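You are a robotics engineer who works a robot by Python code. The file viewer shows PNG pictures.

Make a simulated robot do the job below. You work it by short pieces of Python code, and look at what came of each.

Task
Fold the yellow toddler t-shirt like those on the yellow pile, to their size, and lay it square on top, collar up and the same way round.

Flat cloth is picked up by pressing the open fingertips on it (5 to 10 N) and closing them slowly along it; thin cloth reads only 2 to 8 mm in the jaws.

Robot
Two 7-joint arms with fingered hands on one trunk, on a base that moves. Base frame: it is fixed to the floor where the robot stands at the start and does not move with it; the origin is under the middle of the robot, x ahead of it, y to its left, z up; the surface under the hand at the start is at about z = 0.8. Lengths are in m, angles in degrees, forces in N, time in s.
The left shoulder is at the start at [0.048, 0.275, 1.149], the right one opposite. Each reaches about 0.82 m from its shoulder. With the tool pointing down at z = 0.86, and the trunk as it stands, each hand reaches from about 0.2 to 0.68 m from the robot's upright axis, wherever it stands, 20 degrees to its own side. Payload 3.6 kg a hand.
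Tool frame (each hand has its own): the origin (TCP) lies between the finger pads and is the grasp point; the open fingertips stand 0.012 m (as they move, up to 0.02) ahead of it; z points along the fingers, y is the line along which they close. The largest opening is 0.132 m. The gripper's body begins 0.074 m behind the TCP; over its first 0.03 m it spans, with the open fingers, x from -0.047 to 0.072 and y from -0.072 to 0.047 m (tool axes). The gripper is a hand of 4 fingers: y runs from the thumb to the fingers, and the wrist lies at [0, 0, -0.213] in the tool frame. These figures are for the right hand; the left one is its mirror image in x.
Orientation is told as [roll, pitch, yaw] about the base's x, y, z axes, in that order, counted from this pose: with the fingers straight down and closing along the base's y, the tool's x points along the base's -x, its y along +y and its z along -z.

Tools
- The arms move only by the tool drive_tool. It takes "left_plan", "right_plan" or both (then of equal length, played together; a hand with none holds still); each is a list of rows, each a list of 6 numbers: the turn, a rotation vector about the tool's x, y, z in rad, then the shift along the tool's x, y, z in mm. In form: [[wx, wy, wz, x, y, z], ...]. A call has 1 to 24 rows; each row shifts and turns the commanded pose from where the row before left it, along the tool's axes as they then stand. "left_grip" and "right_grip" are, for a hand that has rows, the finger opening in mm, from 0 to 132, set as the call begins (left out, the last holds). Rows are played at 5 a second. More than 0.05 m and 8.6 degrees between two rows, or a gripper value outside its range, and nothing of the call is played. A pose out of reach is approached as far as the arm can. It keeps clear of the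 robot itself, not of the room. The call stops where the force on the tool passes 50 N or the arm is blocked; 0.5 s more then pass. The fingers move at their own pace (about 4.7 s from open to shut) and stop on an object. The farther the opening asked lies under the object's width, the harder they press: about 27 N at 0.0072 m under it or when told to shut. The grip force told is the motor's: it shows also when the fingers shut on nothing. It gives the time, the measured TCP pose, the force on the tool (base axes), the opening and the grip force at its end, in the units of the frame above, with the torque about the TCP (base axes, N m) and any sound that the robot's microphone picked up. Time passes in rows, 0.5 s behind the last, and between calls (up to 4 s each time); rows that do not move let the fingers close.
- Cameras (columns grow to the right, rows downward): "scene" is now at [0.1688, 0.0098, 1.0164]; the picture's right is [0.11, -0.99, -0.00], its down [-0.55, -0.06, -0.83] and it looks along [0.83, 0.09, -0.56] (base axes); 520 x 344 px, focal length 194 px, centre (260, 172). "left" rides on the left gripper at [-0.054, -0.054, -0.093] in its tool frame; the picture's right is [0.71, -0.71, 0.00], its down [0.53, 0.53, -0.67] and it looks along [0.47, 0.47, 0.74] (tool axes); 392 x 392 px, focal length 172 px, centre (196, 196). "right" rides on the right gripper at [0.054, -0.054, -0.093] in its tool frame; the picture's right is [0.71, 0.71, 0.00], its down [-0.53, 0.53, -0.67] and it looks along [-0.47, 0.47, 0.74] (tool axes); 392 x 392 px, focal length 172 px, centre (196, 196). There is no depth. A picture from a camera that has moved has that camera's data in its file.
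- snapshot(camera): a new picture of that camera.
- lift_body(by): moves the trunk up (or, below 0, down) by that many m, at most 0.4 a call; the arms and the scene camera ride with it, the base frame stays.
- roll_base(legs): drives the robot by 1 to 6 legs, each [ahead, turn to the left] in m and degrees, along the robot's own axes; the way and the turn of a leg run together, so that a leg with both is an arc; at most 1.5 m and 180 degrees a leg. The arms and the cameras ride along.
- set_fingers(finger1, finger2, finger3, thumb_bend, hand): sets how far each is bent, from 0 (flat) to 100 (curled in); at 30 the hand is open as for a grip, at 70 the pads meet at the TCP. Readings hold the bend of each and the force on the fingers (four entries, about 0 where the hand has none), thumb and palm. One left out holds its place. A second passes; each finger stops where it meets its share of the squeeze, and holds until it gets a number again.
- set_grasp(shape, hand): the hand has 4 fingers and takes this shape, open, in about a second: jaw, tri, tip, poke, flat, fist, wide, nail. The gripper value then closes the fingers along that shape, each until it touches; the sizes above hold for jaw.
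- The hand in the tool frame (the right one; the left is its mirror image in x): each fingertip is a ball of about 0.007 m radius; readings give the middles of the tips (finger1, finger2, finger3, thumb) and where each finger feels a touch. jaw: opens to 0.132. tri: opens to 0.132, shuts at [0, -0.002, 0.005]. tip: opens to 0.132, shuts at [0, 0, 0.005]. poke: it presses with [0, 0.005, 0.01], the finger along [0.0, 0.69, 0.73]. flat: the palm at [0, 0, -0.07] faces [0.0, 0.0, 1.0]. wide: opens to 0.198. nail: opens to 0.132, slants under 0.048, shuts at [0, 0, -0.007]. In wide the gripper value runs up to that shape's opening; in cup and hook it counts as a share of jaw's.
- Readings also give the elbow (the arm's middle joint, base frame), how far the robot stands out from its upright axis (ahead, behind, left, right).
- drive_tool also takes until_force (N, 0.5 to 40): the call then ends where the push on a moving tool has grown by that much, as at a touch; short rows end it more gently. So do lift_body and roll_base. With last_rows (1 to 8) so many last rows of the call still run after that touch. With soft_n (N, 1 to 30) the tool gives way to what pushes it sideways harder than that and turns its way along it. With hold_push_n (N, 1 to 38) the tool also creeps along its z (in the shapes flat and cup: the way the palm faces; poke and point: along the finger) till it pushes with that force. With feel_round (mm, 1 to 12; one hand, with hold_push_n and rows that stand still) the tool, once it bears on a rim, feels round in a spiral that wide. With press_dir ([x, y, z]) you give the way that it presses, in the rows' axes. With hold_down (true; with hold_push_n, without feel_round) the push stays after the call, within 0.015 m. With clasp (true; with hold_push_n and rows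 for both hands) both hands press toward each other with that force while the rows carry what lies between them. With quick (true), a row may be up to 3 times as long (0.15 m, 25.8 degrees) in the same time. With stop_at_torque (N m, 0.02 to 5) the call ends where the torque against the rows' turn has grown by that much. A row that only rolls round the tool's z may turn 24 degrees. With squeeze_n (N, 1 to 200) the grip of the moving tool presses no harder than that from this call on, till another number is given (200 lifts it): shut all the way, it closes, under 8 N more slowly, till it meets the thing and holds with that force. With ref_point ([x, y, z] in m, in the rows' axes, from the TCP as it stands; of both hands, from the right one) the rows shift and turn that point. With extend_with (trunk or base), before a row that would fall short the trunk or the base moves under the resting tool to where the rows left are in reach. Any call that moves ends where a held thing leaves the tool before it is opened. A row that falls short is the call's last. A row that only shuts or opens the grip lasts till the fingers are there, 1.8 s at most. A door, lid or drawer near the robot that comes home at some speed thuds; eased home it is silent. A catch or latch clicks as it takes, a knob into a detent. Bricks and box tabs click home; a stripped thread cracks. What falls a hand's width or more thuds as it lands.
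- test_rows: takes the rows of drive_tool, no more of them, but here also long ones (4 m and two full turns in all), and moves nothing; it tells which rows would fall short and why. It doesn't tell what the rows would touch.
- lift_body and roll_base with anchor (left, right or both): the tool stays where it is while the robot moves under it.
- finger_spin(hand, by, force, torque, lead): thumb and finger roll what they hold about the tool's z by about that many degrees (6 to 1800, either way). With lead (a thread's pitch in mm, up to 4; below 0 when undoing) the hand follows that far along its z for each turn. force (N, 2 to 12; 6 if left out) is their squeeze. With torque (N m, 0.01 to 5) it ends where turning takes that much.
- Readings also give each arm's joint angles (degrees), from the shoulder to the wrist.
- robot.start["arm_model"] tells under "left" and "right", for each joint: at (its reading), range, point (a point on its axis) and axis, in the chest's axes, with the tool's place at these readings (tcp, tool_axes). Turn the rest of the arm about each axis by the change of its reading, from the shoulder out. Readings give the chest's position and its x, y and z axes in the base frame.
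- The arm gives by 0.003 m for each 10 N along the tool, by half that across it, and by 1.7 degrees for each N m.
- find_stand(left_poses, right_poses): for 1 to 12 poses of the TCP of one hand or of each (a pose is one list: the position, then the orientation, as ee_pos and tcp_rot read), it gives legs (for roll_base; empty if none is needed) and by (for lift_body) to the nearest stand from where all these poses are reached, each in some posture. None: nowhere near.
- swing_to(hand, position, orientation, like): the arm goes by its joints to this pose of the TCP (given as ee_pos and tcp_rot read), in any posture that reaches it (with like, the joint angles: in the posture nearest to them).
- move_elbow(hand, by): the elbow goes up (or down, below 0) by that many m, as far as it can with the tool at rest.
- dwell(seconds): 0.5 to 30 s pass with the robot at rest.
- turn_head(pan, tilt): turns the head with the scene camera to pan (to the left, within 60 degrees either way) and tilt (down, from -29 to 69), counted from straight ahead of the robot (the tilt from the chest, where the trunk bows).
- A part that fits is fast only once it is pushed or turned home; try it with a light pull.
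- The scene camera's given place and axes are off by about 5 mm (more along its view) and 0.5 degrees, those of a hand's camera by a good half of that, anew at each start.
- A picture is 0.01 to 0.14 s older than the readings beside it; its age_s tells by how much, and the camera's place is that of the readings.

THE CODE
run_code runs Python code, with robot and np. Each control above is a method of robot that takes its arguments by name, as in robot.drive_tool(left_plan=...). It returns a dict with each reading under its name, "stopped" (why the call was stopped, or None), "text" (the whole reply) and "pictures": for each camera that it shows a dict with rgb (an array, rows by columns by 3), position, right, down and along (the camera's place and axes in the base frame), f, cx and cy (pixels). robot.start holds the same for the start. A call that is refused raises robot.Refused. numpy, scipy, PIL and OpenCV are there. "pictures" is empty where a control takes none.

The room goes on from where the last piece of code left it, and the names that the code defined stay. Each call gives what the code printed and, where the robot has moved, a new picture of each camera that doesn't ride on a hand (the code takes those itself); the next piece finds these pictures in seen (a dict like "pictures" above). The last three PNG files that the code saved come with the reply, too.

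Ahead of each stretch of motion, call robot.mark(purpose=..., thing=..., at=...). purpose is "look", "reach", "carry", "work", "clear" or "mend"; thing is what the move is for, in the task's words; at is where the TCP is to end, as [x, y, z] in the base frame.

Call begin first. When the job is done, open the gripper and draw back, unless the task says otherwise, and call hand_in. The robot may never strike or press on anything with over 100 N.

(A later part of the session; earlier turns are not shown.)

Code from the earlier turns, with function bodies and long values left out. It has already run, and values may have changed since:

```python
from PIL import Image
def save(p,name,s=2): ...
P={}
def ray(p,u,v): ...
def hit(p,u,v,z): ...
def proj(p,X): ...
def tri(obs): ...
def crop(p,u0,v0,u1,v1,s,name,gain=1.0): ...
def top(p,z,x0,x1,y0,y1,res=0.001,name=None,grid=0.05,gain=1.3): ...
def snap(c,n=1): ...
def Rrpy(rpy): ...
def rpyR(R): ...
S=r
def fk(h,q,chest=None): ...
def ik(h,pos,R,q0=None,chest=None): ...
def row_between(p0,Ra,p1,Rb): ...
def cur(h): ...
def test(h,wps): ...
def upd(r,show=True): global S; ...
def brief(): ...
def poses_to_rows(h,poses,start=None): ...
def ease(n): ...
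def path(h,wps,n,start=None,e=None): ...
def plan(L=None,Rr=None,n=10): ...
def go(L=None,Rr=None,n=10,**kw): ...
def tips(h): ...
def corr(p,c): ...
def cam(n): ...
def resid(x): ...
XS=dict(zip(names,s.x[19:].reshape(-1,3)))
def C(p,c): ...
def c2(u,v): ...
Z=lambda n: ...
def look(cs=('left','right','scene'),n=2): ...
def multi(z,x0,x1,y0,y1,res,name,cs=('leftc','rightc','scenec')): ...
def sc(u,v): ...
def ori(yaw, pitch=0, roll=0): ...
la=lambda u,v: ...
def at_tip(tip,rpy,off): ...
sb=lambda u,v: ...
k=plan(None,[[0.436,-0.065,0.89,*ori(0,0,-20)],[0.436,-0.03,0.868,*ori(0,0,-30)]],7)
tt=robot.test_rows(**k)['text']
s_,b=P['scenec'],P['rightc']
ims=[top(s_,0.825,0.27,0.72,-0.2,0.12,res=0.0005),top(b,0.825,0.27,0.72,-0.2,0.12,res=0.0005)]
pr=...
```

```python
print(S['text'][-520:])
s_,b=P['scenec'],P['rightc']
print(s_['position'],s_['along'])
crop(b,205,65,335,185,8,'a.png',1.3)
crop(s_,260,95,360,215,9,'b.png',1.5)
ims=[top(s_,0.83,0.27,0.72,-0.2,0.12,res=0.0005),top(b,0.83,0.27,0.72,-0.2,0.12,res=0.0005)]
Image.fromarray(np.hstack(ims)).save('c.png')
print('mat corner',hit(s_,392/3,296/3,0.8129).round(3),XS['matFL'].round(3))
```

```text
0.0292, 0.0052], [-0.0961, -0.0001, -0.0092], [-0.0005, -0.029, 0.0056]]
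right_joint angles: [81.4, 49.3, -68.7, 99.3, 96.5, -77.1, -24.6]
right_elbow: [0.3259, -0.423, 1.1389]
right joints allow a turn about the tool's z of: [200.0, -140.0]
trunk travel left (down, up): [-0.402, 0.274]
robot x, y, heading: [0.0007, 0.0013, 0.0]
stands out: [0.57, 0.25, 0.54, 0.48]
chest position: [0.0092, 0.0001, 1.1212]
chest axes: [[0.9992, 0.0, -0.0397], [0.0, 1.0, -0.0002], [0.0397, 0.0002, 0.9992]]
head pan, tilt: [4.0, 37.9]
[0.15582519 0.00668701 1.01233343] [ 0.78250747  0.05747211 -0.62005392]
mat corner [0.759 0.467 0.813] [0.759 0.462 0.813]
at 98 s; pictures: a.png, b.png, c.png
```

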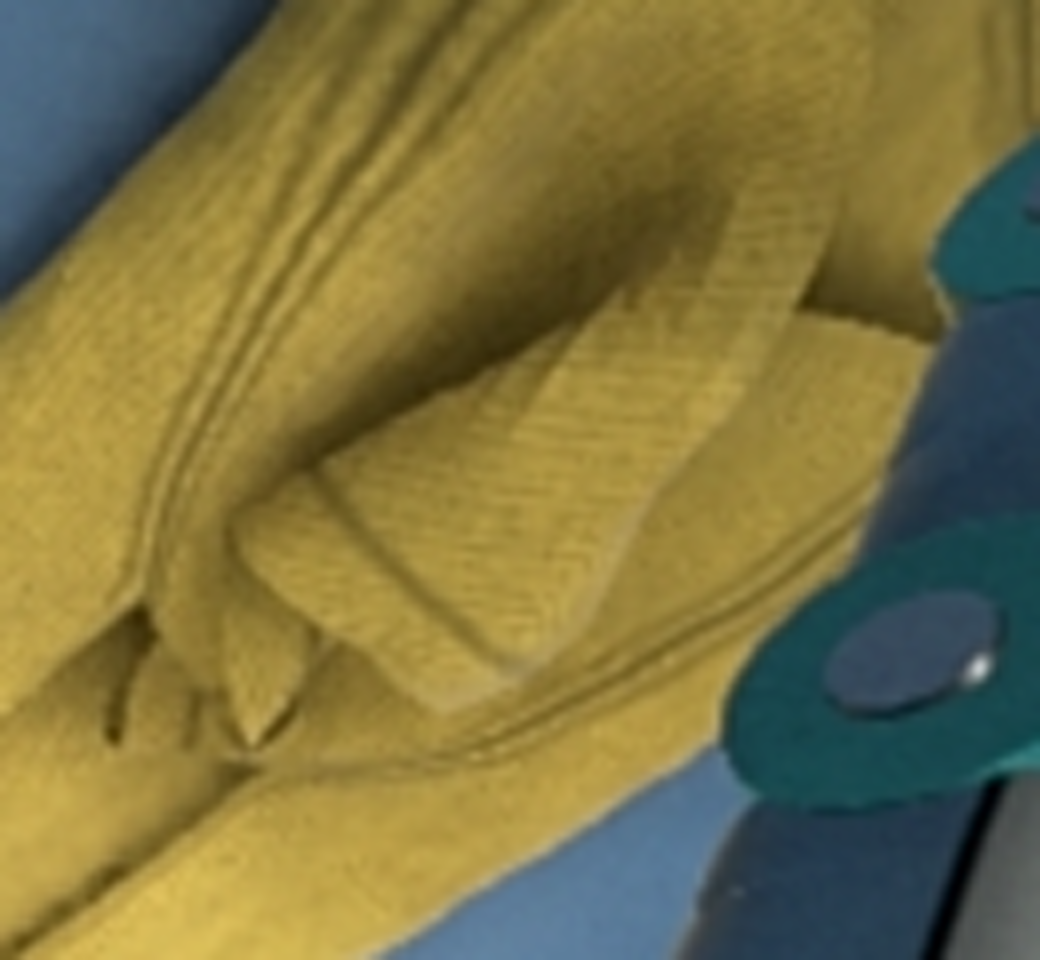

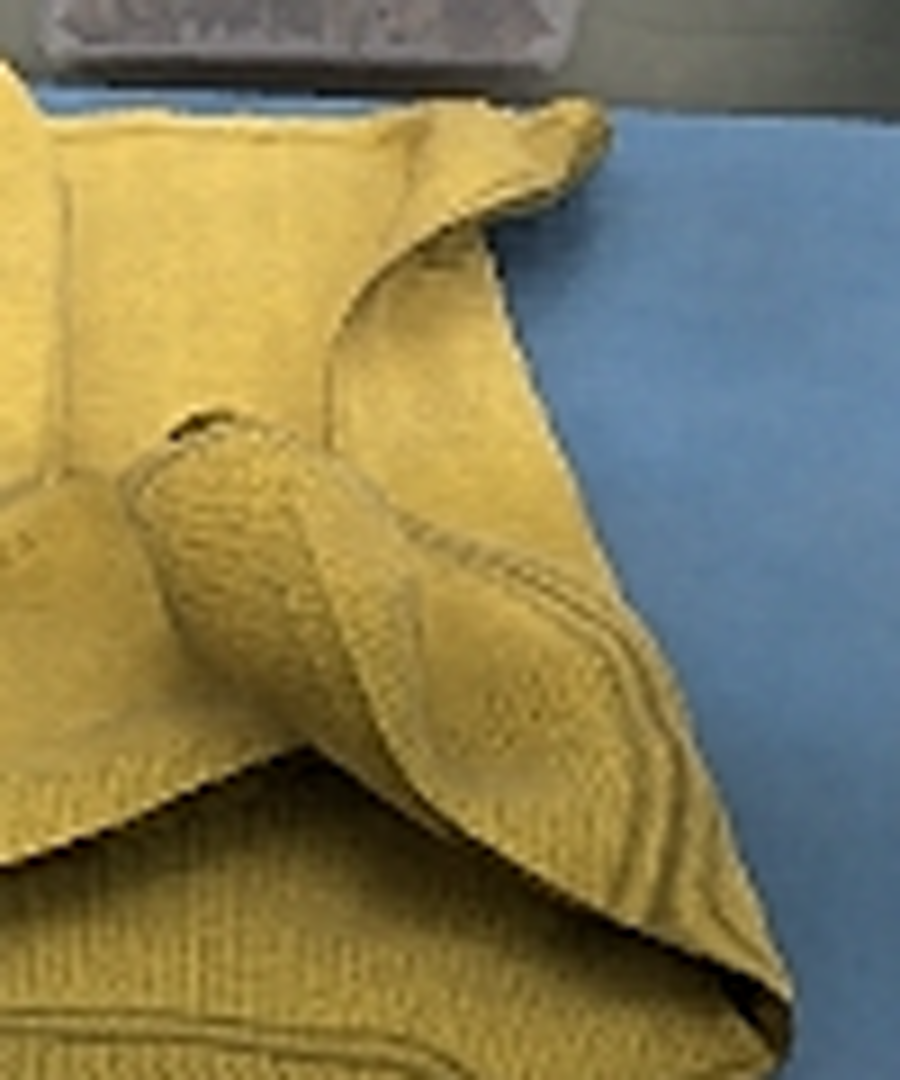

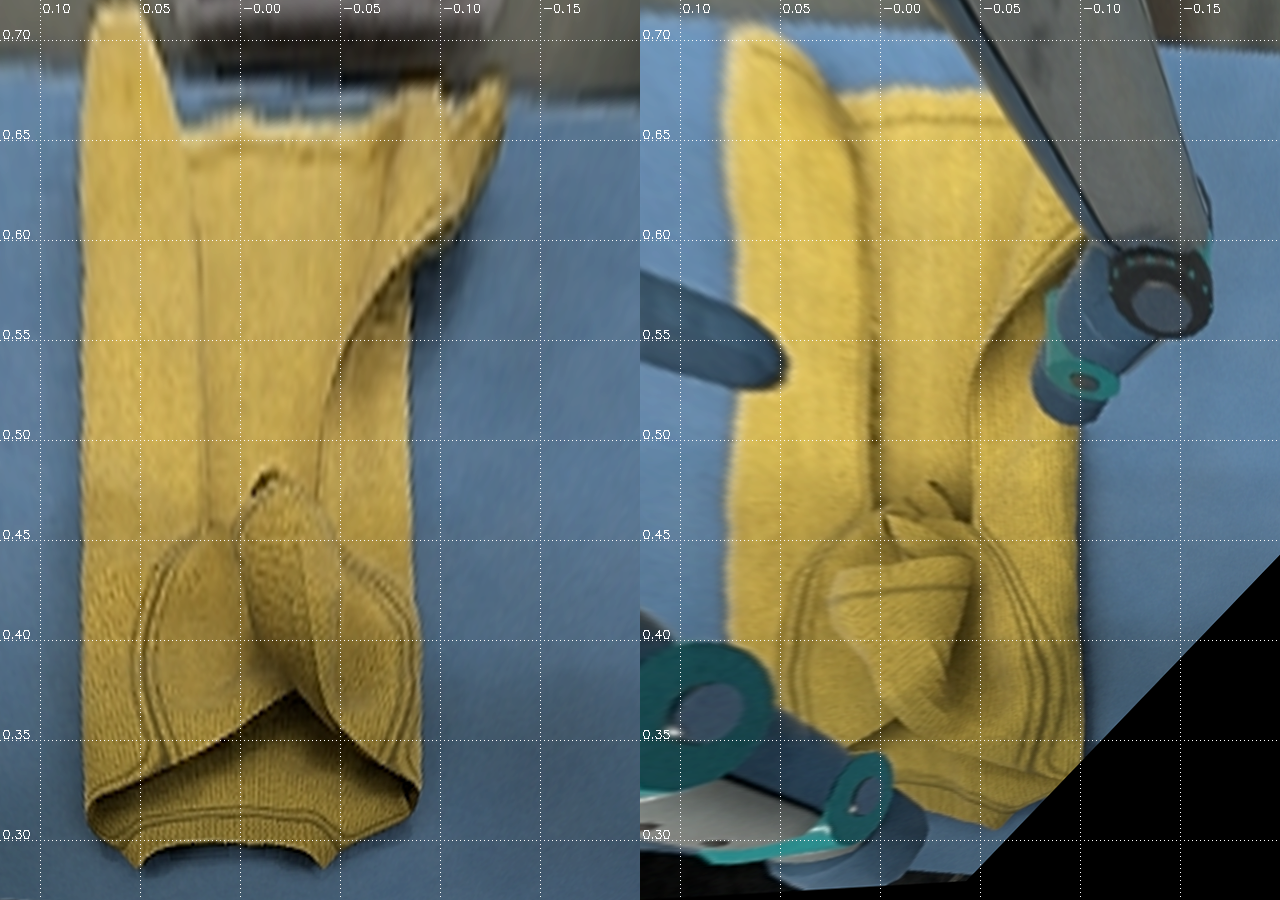

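```python
offR=[0,-0.042,0.005];oh=[27,0,-25]
W=[[0.632,-0.152,0.820],[0.643,-0.116,0.820],[0.649,-0.097,0.84],[0.652,-0.07,0.856],[0.654,-0.048,0.846],[0.654,-0.043,0.832]]
robot.mark(purpose="mend",thing="yellow t-shirt's right hem corner",at=at_tip(W[0],oh,offR)[:3])
print(test('right',[at_tip(w,oh,offR) for w in W]))
k=plan(None,[at_tip([0.60,-0.17,0.865],[24,0,-20],offR),at_tip(W[0],oh,offR)],9)
upd(robot.drive_tool(**k,right_grip=70))
print(tips('right').round(3))
look(('right','scene'))
crop(P['scenec'],260,70,380,150,10,'scene.png',1.5)
```

```text
right hand would fall short: row 5, 6 (row 5: the arm is stretched; short by 0.015 m and 0.0 degrees; the last pose is in reach with the trunk moved by -0.05 m; with extend_with the robot looks for a place from which the rows are in reach)
right fingertips at the last pose, as now bent (base frame): [[0.581, 0.026, 0.863], [0.68, 0.014, 0.864], [0.754, -0.056, 0.863], [0.658, -0.033, 0.837]]
t 100.2 stopped None
  left [0.4304, 0.2196, 0.9901] [-0.3, 0.1, 84.8] F [-0.1, -0.5, 0.0] open 0.0408 gf 0.1 ff [0.1, 0.0, 0.1, 0.0, 0.1, 0.0] q [100.4, 65.0, -87.3, 111.1, -74.3, 80.6, 59.1]
  right [0.6461, -0.1201, 0.8417] [27.1, 0.3, -25.3] F [-0.4, -0.2, 0.6] open 0.0692 gf 0.1 ff [0.0, 0.0, 0.0, 0.1, 0.0, 0.1] q [75.0, 29.4, -67.4, 48.4, 96.1, -60.9, -37.5]
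[[ 0.559 -0.083  0.85 ]
 [ 0.662 -0.086  0.856]
 [ 0.731 -0.165  0.849]
 [ 0.631 -0.151  0.818]]
at 100 s; pictures: scene, right.png, scene.png
```

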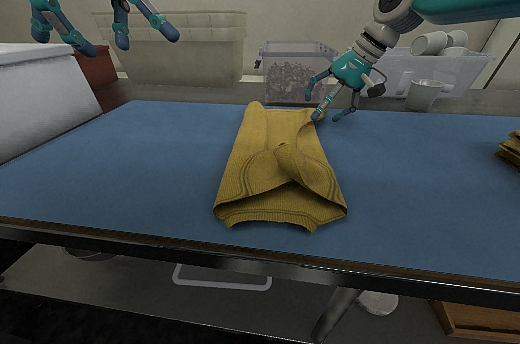

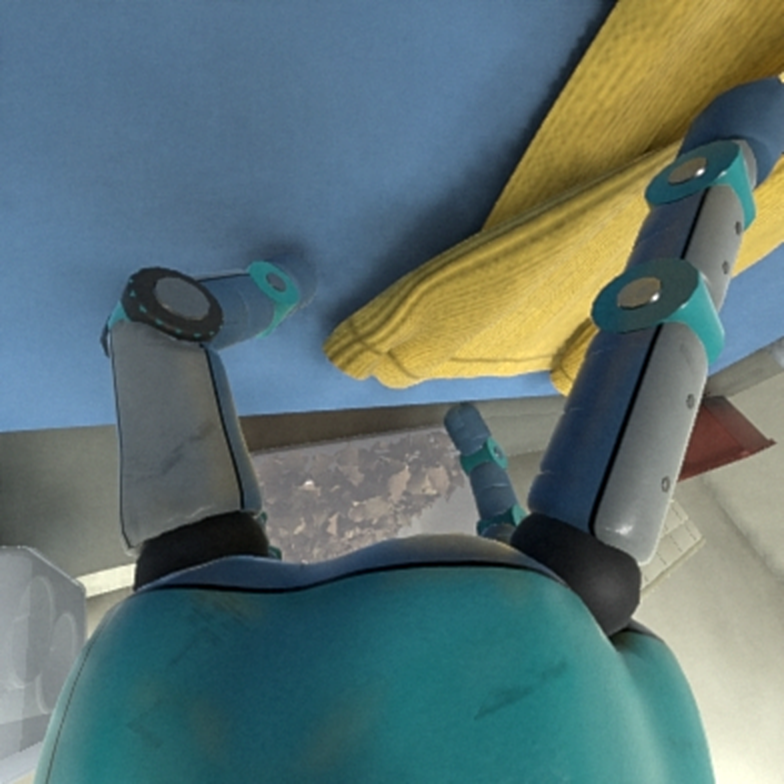

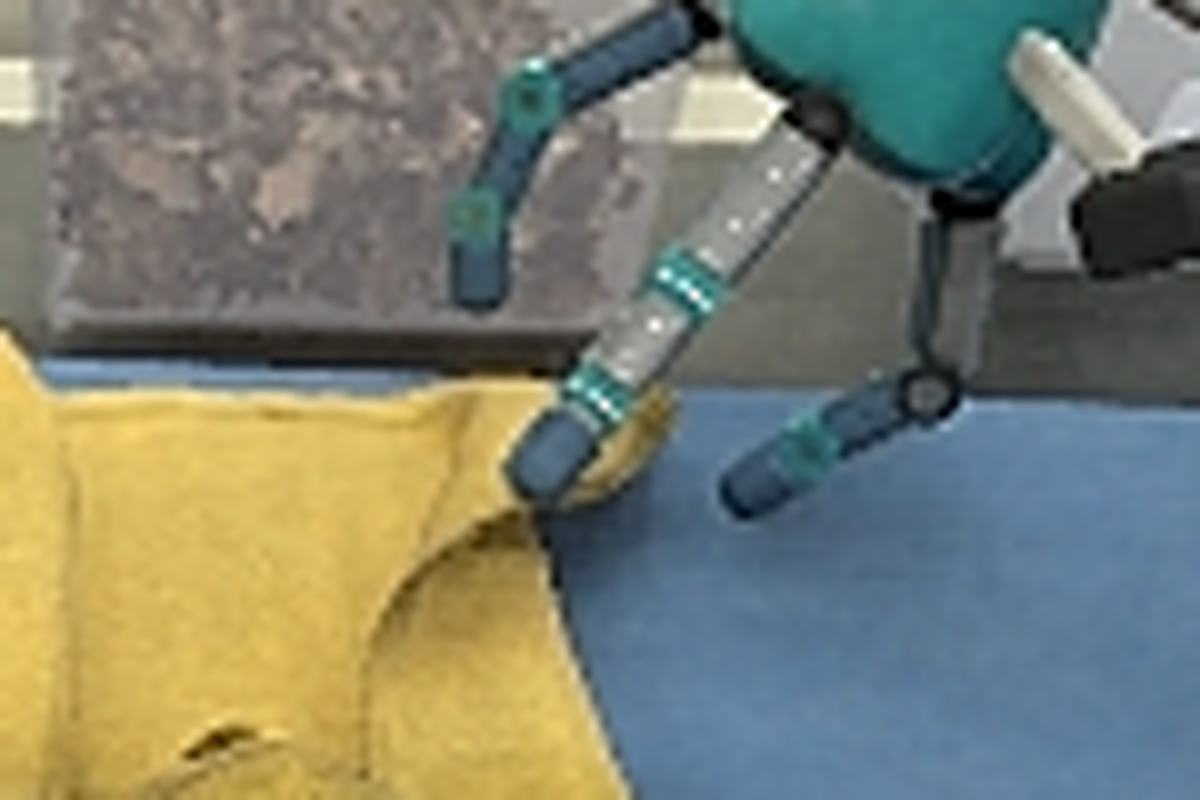

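```python
WO=[([0.641,-0.116,0.820],[27,0,-28]),([0.646,-0.097,0.84],[28,0,-33]),([0.648,-0.07,0.856],[30,0,-40]),([0.648,-0.048,0.846],[32,0,-45]),([0.648,-0.043,0.833],[32,0,-45])]
wp=[at_tip(w,o_,offR) for w,o_ in WO]
robot.mark(purpose="mend",thing="yellow t-shirt's right hem corner",at=wp[-1][:3])
k=plan(None,wp,14)
tt=robot.test_rows(**k)['text'];print(tt)
if 'short' not in tt:
    upd(robot.drive_tool(**k))
    look(('right','scene'))
    crop(P['scenec'],230,70,370,160,10,'scene.png',1.5)
```

```text
every row is in reach
right fingertips at the last pose, as now bent (base frame): [[0.601, 0.044, 0.867], [0.697, 0.007, 0.878], [0.736, -0.091, 0.868], [0.648, -0.042, 0.834]]
t 103.4 stopped None
  left [0.4305, 0.2197, 0.9902] [-0.3, 0.1, 84.8] F [-0.1, -0.7, 0.1] open 0.0408 gf 0.0 ff [0.1, 0.1, 0.1, 0.0, 0.1, 0.0] q [100.5, 65.1, -87.2, 111.1, -74.3, 80.6, 59.1]
  right [0.6711, -0.02, 0.8604] [31.8, 0.0, -44.8] F [-0.3, 0.0, 0.7] open 0.0692 gf 0.1 ff [0.1, 0.0, 0.0, 0.1, 0.1, 0.0] q [81.6, 17.6, -73.3, 43.2, 86.6, -50.4, -5.6]
at 103 s; pictures: scene, right.png, scene.png
```

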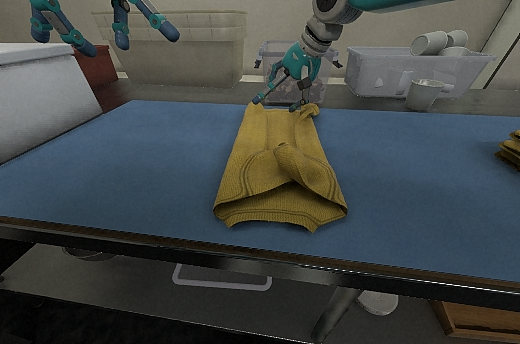

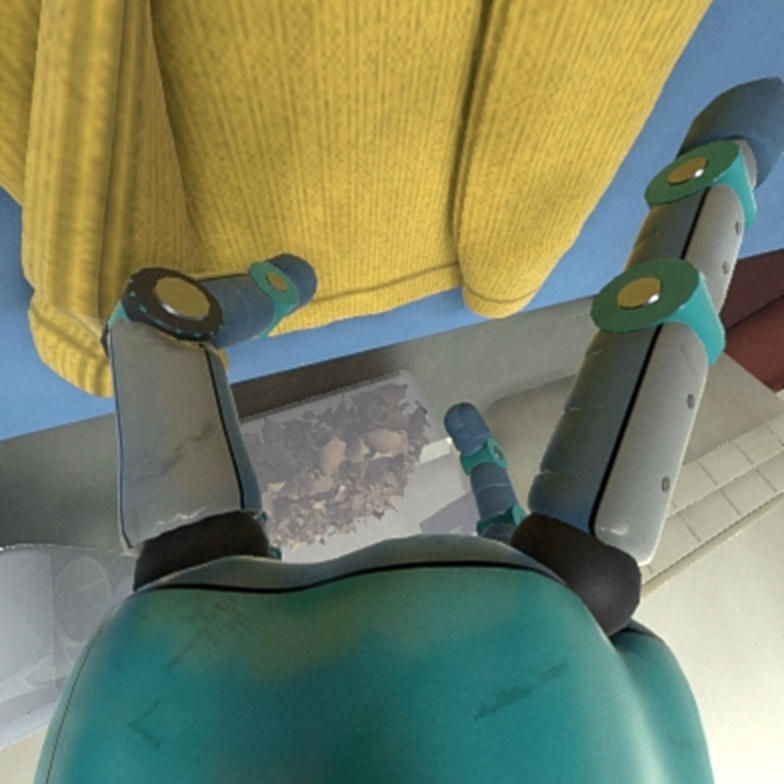

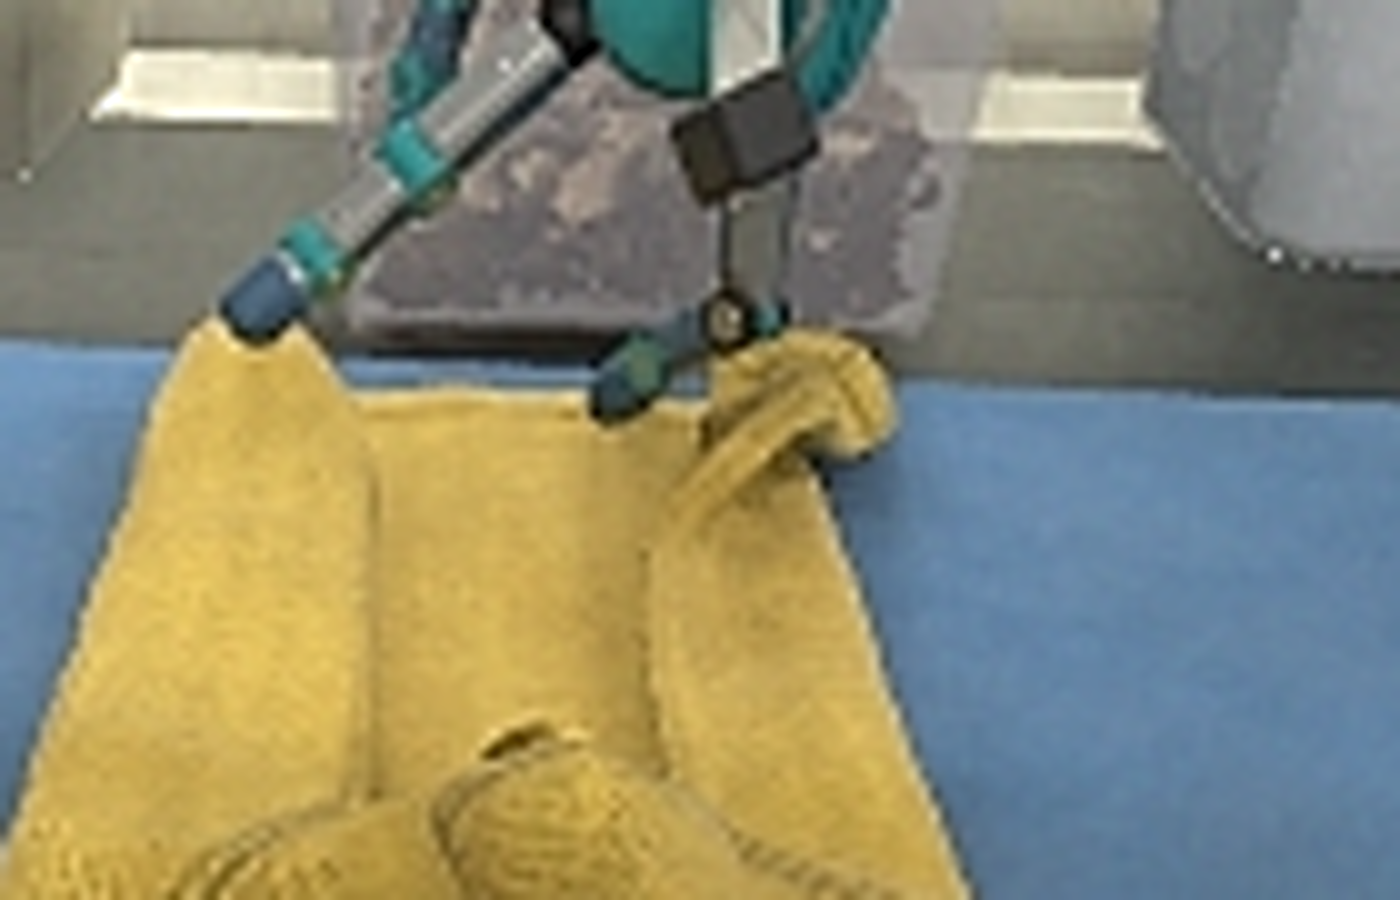

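```python
oh2=[30,0,-38]
robot.mark(purpose="mend",thing="yellow t-shirt's right hem corner",at=at_tip([0.645,-0.15,0.845],oh2,offR)[:3])
k=plan(None,[at_tip([0.64,-0.04,0.875],[32,0,-45],offR),at_tip([0.635,-0.11,0.885],[31,0,-42],offR),at_tip([0.64,-0.155,0.85],oh2,offR)],11)
tt=robot.test_rows(**k)['text'];print(tt)
if 'short' not in tt:
    upd(robot.drive_tool(**k))
    look(('right','scene'),3)
    crop(P['scenec'],270,80,370,150,14,'scene.png',1.5)
```

```text
every row is in reach
right fingertips at the last pose, as now bent (base frame): [[0.583, -0.073, 0.882], [0.684, -0.098, 0.891], [0.733, -0.191, 0.883], [0.64, -0.154, 0.85]]
t 106.0 stopped None
  left [0.4304, 0.2195, 0.9902] [-0.3, 0.1, 84.8] F [0.0, -0.6, 0.0] open 0.0408 gf 0.0 ff [0.1, 0.0, 0.0, 0.1, 0.0, 0.0] q [100.5, 65.1, -87.2, 111.1, -74.3, 80.6, 59.1]
  right [0.6604, -0.1283, 0.8743] [30.3, -0.3, -38.2] F [-0.4, 0.2, 0.7] open 0.0692 gf 0.0 ff [0.1, 0.0, 0.0, 0.0, 0.0, 0.0] q [76.8, 34.8, -69.8, 57.6, 91.8, -55.2, -17.9]
at 106 s; pictures: scene, right.png, scene.png
```

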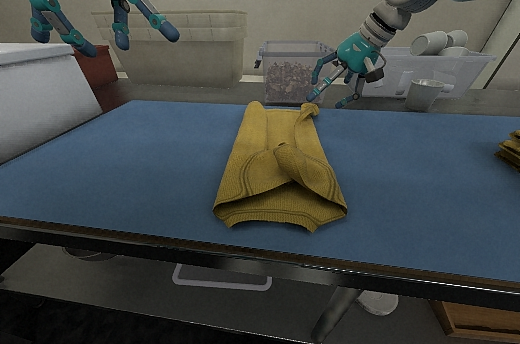

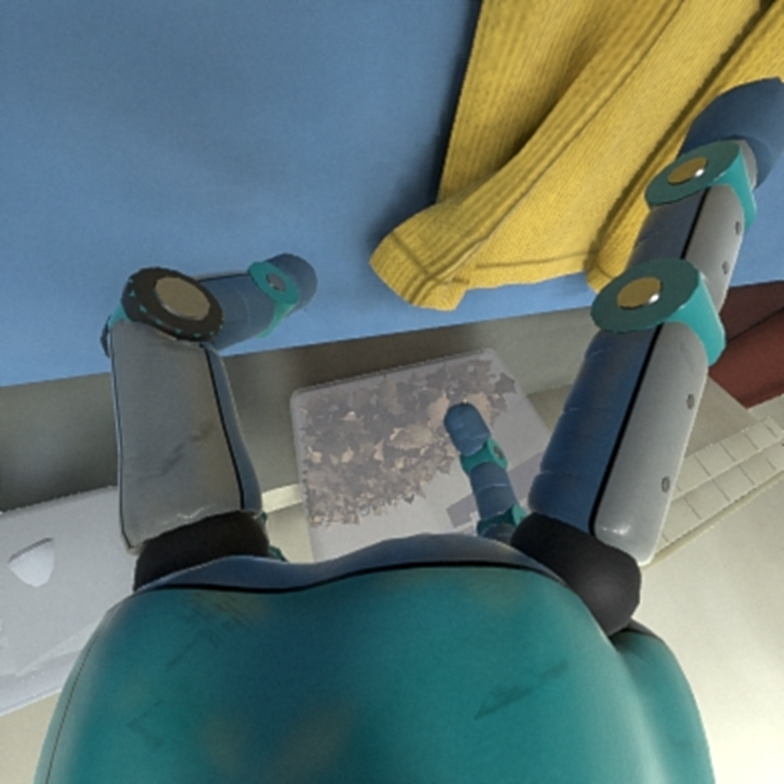

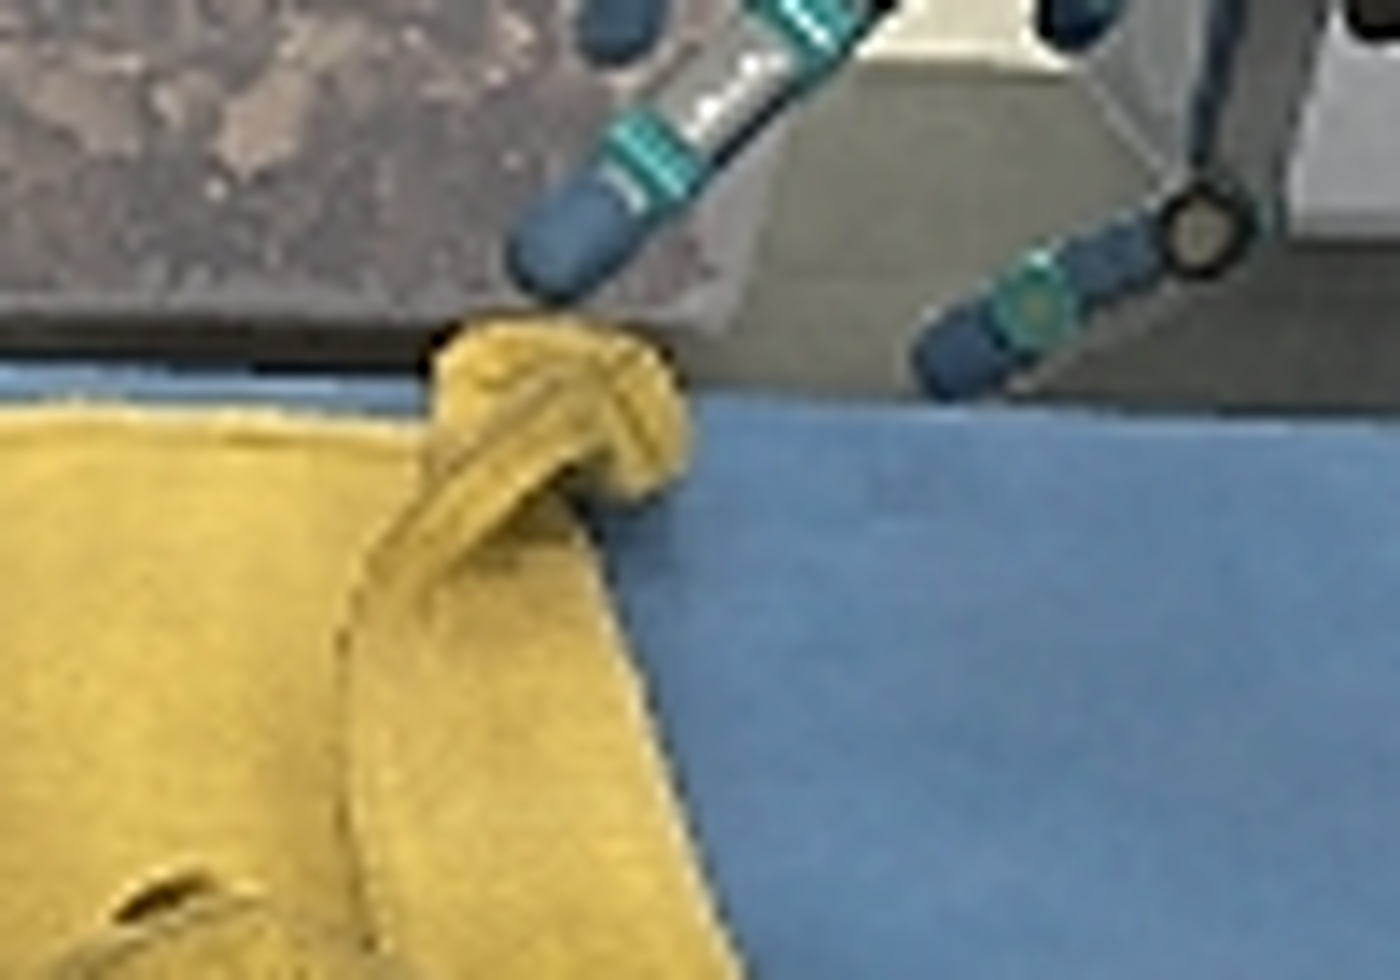

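```python
s_,b=P['scenec'],P['rightc']
sc=lambda u,v:(270+u/14,80+v/14)
print('tip',tri([(s_,*sc(645,500)),(b,370/2,263/2)]))
print('hem top',tri([(s_,*sc(560,320)),(b,452/2,309/2)]))
print('seam bend',tri([(s_,*sc(590,440)),(b,436/2,205/2)]))
for z in (0.818,0.826,0.835,0.845): print(z,'hem mid',hit(b,520/2,286/2,z).round(3),'fold',hit(b,440/2,190/2,z).round(3),'hook',hit(b,405/2,300/2,z).round(3))
```

```text
tip (array([ 0.67301776, -0.10947349,  0.80877109]), [array([0.1, 0.2]), array([0.5, 0.5])])
hem top (array([ 0.66676096, -0.08584371,  0.8466264 ]), [array([-0.1, -0.4]), array([-0.6, -0.9])])
seam bend (array([ 0.63395602, -0.09278109,  0.83088242]), [array([1.3, 1.9]), array([5.4, 5.9])])
0.818 hem mid [ 0.693 -0.013  0.818] fold [ 0.632 -0.09   0.818] hook [ 0.691 -0.091  0.818]
0.826 hem mid [ 0.684 -0.024  0.826] fold [ 0.627 -0.096  0.826] hook [ 0.682 -0.096  0.826]
0.835 hem mid [ 0.673 -0.036  0.835] fold [ 0.621 -0.102  0.835] hook [ 0.671 -0.102  0.835]
0.845 hem mid [ 0.661 -0.05   0.845] fold [ 0.615 -0.109  0.845] hook [ 0.66  -0.109  0.845]
at 106 s; pictures: none, as the robot has not moved
```

```python
print('box',hit(b,292/2,392/2,0.797).round(3),hit(b,495/2,350/2,0.797).round(3))
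offR=[0,-0.037,0.005]
oe=[30,0,-62]
w0=at_tip([0.612,-0.108,0.8195],oe,offR)
robot.mark(purpose="mend",thing="yellow t-shirt's right hem corner",at=w0[:3])
WO=[([0.643,-0.099,0.820],[30,0,-62]),([0.667,-0.09,0.826],[31,0,-62]),([0.669,-0.07,0.835],[33,0,-62]),([0.669,-0.045,0.833],[35,0,-62]),([0.669,-0.024,0.829],[36,0,-62])]
wp=[at_tip(w,o_,offR) for w,o_ in WO]
print(test('right',[w0]+wp))
upd(robot.drive_tool(**plan(None,[at_tip([0.612,-0.125,0.832],[30,0,-56],offR),w0],7),right_grip=60))
print(tips('right').round(3))
look(('right','scene'),2)
crop(P['scenec'],270,80,370,150,14,'scene.png',1.5)
```

```text
box [ 0.801 -0.151  0.797] [0.805 0.041 0.797]
every row is in reach
right fingertips at the last pose, as now bent (base frame): [[0.644, 0.07, 0.862], [0.725, 0.006, 0.876], [0.733, -0.098, 0.863], [0.666, -0.025, 0.827]]
t 107.9 stopped None
  left [0.4304, 0.2196, 0.9901] [-0.3, 0.1, 84.8] F [-0.1, -0.6, -0.2] open 0.0408 gf 0.1 ff [0.1, 0.0, 0.1, 0.0, 0.0, 0.0] q [100.5, 65.0, -87.3, 111.1, -74.3, 80.6, 59.1]
  right [0.6381, -0.0939, 0.8427] [29.9, 0.1, -61.9] F [-0.3, 0.0, 0.8] open 0.0596 gf 0.0 ff [0.0, 0.0, 0.0, 0.1, 0.1, 0.0] q [77.9, 32.9, -78.7, 70.0, 69.9, -51.7, 31.0]
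[[ 0.592 -0.014  0.848]
 [ 0.668 -0.078  0.856]
 [ 0.68  -0.177  0.848]
 [ 0.613 -0.108  0.821]]
at 108 s; pictures: scene, right.png, scene.png
```

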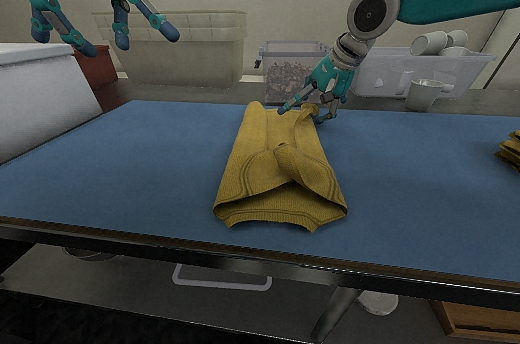

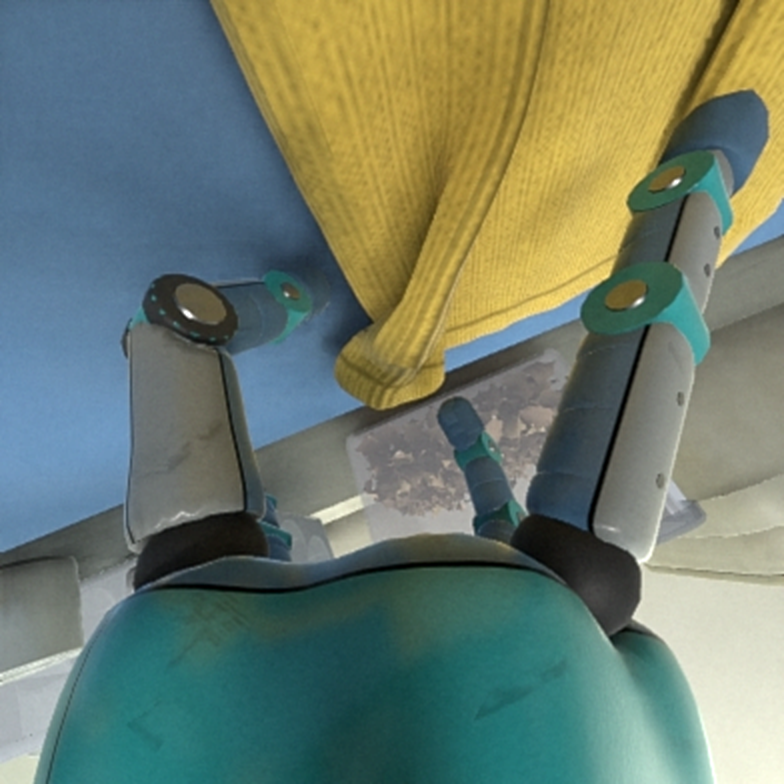

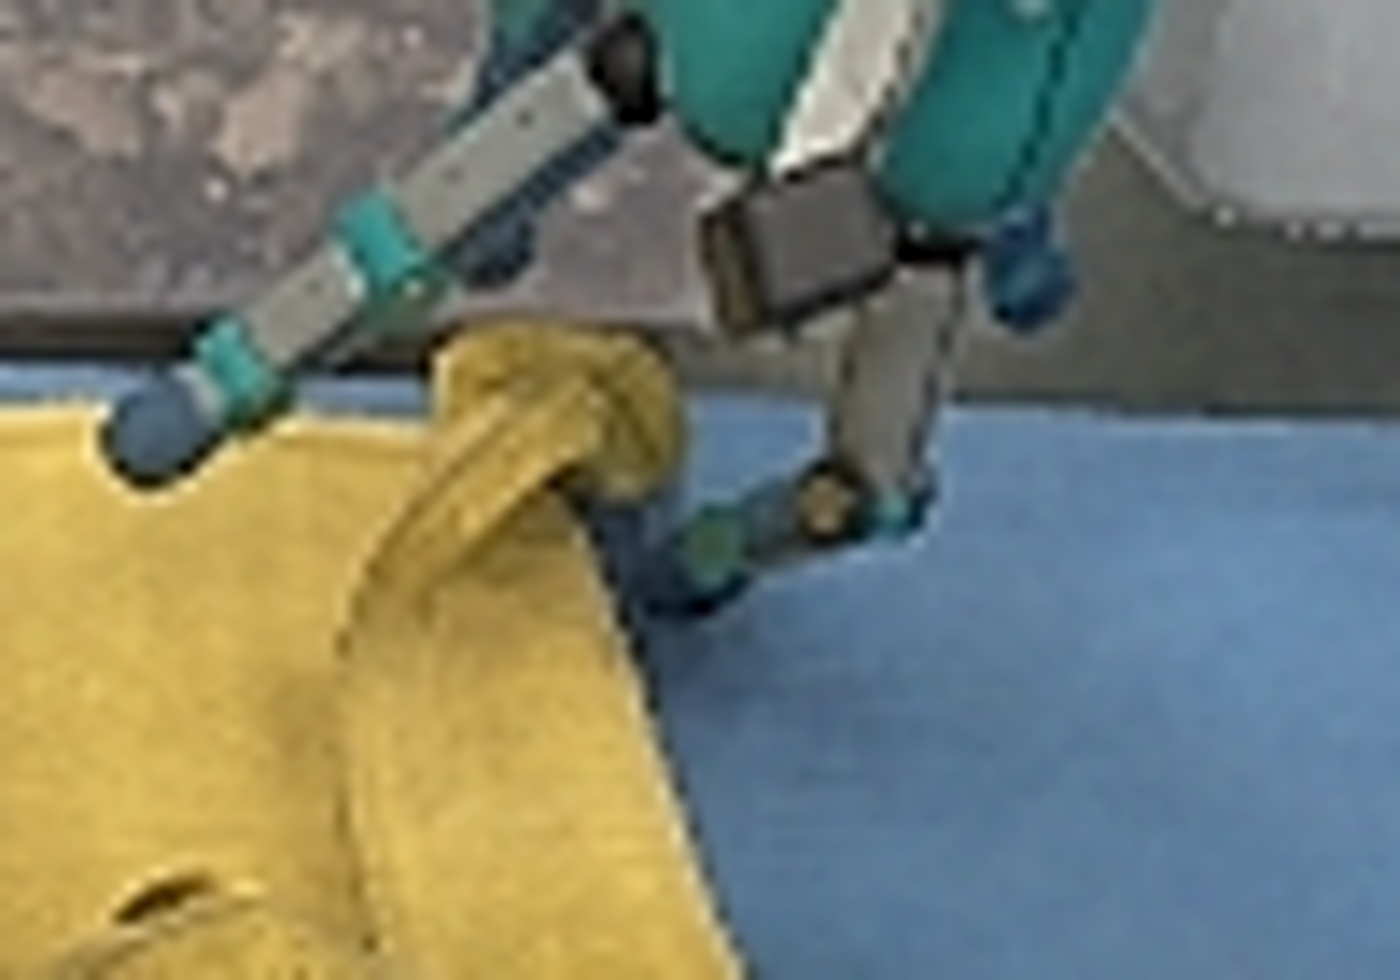

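```python
b2=P['rightc']
print('tip',tri([(b,370/2,263/2),(b2,335/2,370/2)]))
print('stitch end',tri([(b,387/2,235/2),(b2,343/2,351/2)]))
print('hem top',tri([(b,452/2,309/2),(b2,440/2,390/2)]))
for z in (0.815,0.822,0.83,0.838): print(z,'mouth',hit(b2,370/2,325/2,z).round(3),hit(b,436/2,205/2,z).round(3),'fold',hit(b2,340/2,260/2,z).round(3))
crop(b2,130,110,260,220,9,'a.png',1.5)
```

```text
tip (array([ 0.66143692, -0.11572877,  0.82042215]), [array([-0.1, -0.2]), array([0.1, 0.1])])
stitch end (array([ 0.65054207, -0.10857595,  0.81896727]), [array([0.8, 1.1]), array([-1.1, -0.7])])
hem top (array([ 0.67766463, -0.07691571,  0.8409212 ]), [array([1.1, 1.2]), array([-1.4, -1.1])])
0.815 mouth [ 0.649 -0.093  0.815] [ 0.64  -0.088  0.815] fold [ 0.611 -0.093  0.815]
0.822 mouth [ 0.639 -0.093  0.822] [ 0.635 -0.093  0.822] fold [ 0.604 -0.093  0.822]
0.83 mouth [ 0.628 -0.093  0.83 ] [ 0.63  -0.098  0.83 ] fold [ 0.597 -0.093  0.83 ]
0.838 mouth [ 0.617 -0.093  0.838] [ 0.624 -0.104  0.838] fold [ 0.589 -0.092  0.838]
at 108 s; pictures: a.png
```

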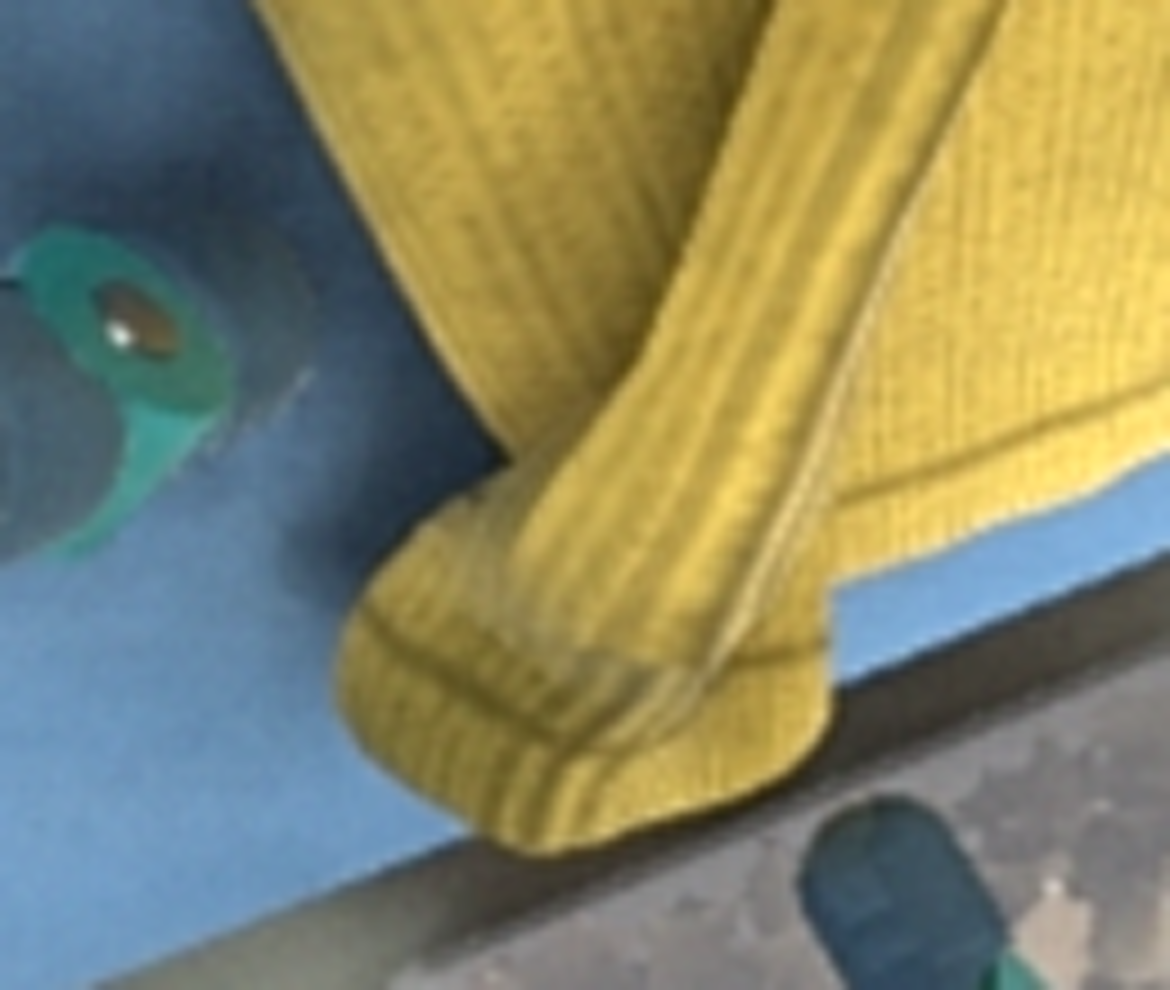

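```python
WO=[([0.645,-0.108,0.820],[30,0,-60]),([0.663,-0.101,0.826],[31,0,-58]),([0.668,-0.08,0.838],[33,0,-58]),([0.668,-0.055,0.835],[35,0,-60]),([0.668,-0.036,0.828],[36,0,-62])]
wp=[at_tip(w,o_,offR) for w,o_ in WO]
robot.mark(purpose="mend",thing="yellow t-shirt's right hem corner",at=wp[-1][:3])
k=plan(None,wp,14)
tt=robot.test_rows(**k)['text'];print(tt)
if 'short' not in tt:
    upd(robot.drive_tool(**k))
    look(('right','scene'))
    crop(P['scenec'],230,70,370,160,10,'scene.png',1.5)
```

```text
every row is in reach
right fingertips at the last pose, as now bent (base frame): [[0.645, 0.056, 0.859], [0.721, -0.008, 0.872], [0.732, -0.107, 0.859], [0.668, -0.036, 0.829]]
t 111.2 stopped None
  left [0.4304, 0.2197, 0.9901] [-0.3, 0.1, 84.8] F [-0.2, -0.6, -0.1] open 0.0408 gf 0.0 ff [0.0, 0.0, 0.1, 0.0, 0.0, 0.1] q [100.5, 65.0, -87.3, 111.1, -74.3, 80.6, 59.1]
  right [0.6916, -0.0232, 0.854] [36.0, 0.0, -61.7] F [-0.5, 0.1, 1.1] open 0.0596 gf 0.0 ff [0.0, 0.0, 0.0, 0.0, 0.1, 0.0] q [81.0, 16.0, -75.2, 44.3, 71.6, -45.9, 21.0]
at 111 s; pictures: scene, right.png, scene.png
```

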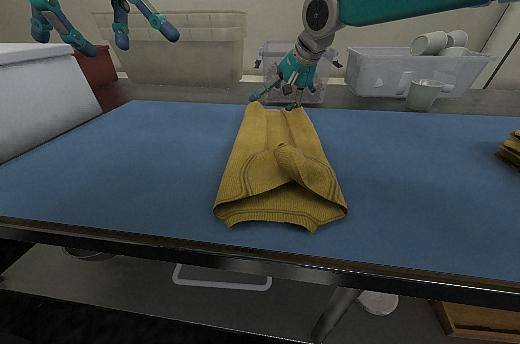

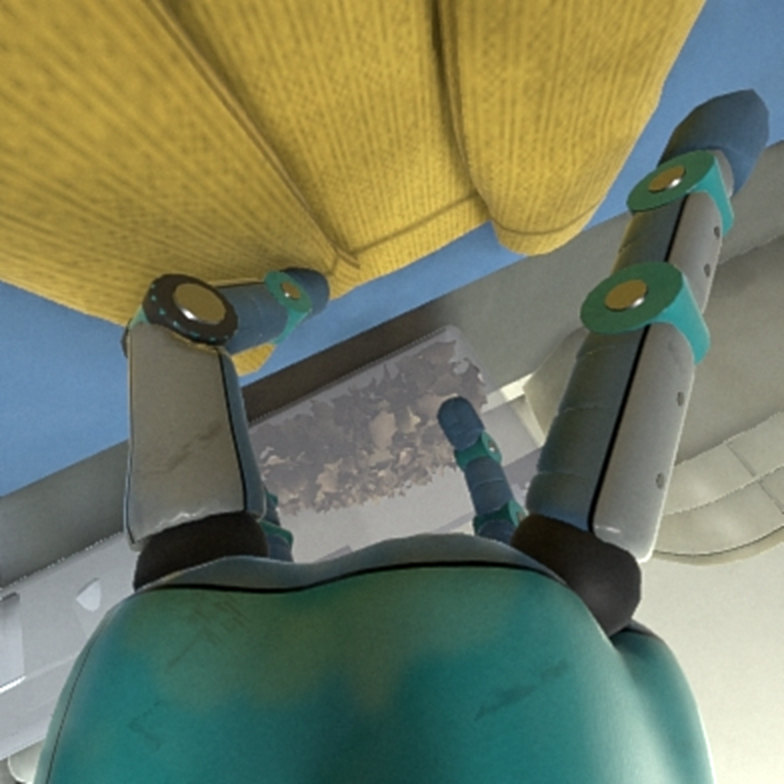

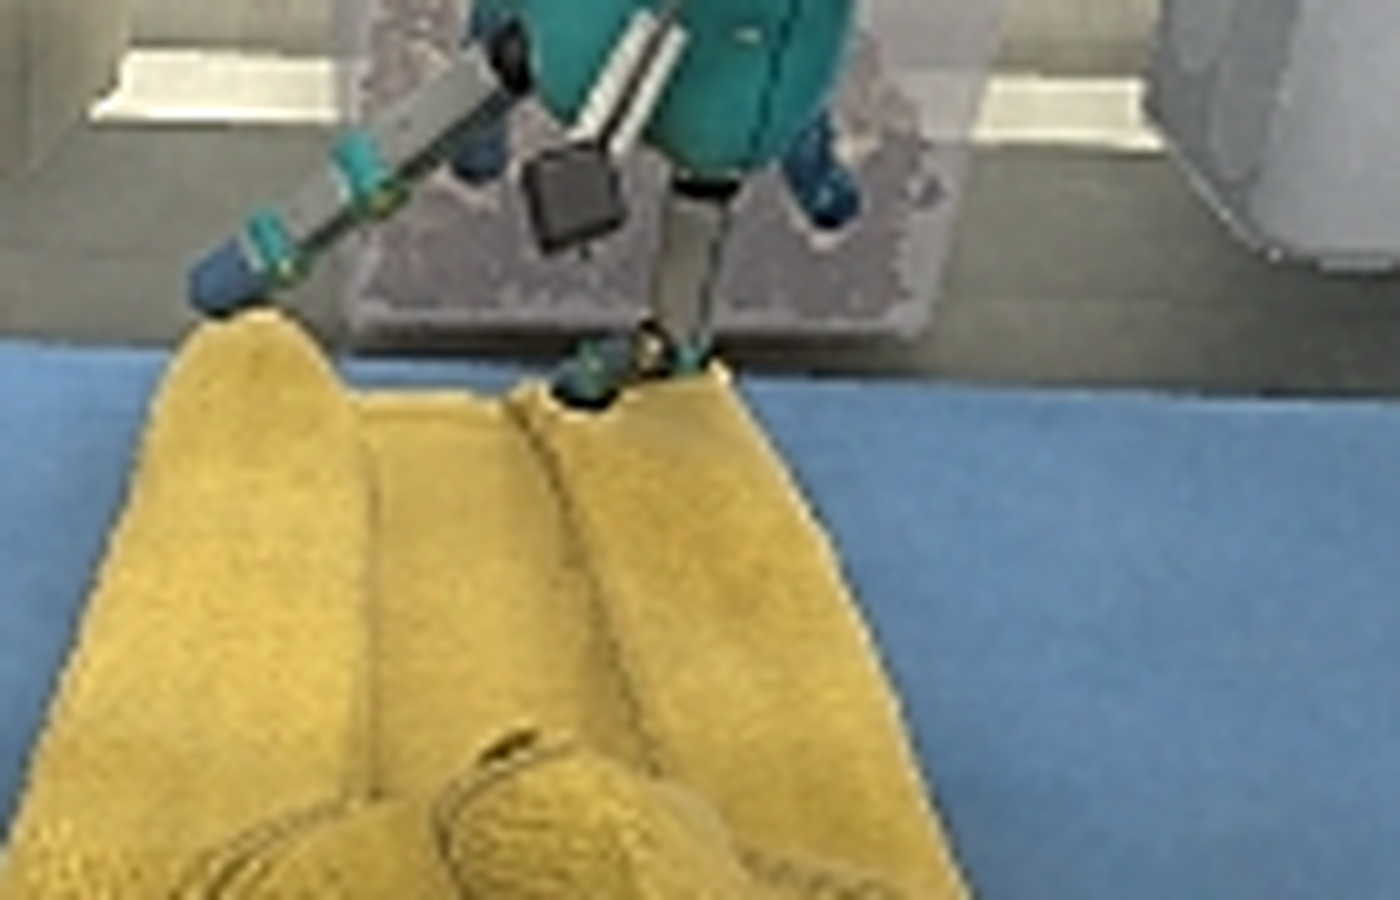

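```python
os_=[30,0,22]
w0=at_tip([0.445,-0.072,0.855],os_,offR)
robot.mark(purpose="mend",thing="yellow t-shirt's doubled right sleeve",at=w0[:3])
k=plan(None,[at_tip([0.66,-0.04,0.865],[35,0,-58],offR),at_tip([0.54,-0.08,0.895],[31,0,-15],offR),w0],16)
tt=robot.test_rows(**k)['text'];print(tt)
if 'short' not in tt:
    upd(robot.drive_tool(**k))
    look(('right','scene'),3)
```

```text
every row is in reach
right fingertips at the last pose, as now bent (base frame): [[0.35, -0.081, 0.883], [0.421, -0.012, 0.892], [0.52, -0.012, 0.883], [0.445, -0.07, 0.856]]
t 114.8 stopped None
  left [0.4304, 0.2195, 0.9902] [-0.3, 0.1, 84.8] F [-0.2, -0.5, -0.2] open 0.0408 gf 0.0 ff [0.0, 0.1, 0.1, 0.0, 0.1, 0.0] q [100.5, 65.0, -87.2, 111.1, -74.3, 80.6, 59.1]
  right [0.4347, -0.0438, 0.8786] [30.3, 0.1, 21.8] F [-0.1, -0.1, 0.1] open 0.0596 gf 0.1 ff [0.0, 0.1, 0.0, 0.1, 0.0, 0.1] q [72.4, 40.4, -68.8, 93.8, 102.2, -67.4, -50.4]
at 115 s; pictures: scene, right.png, scene.png
```

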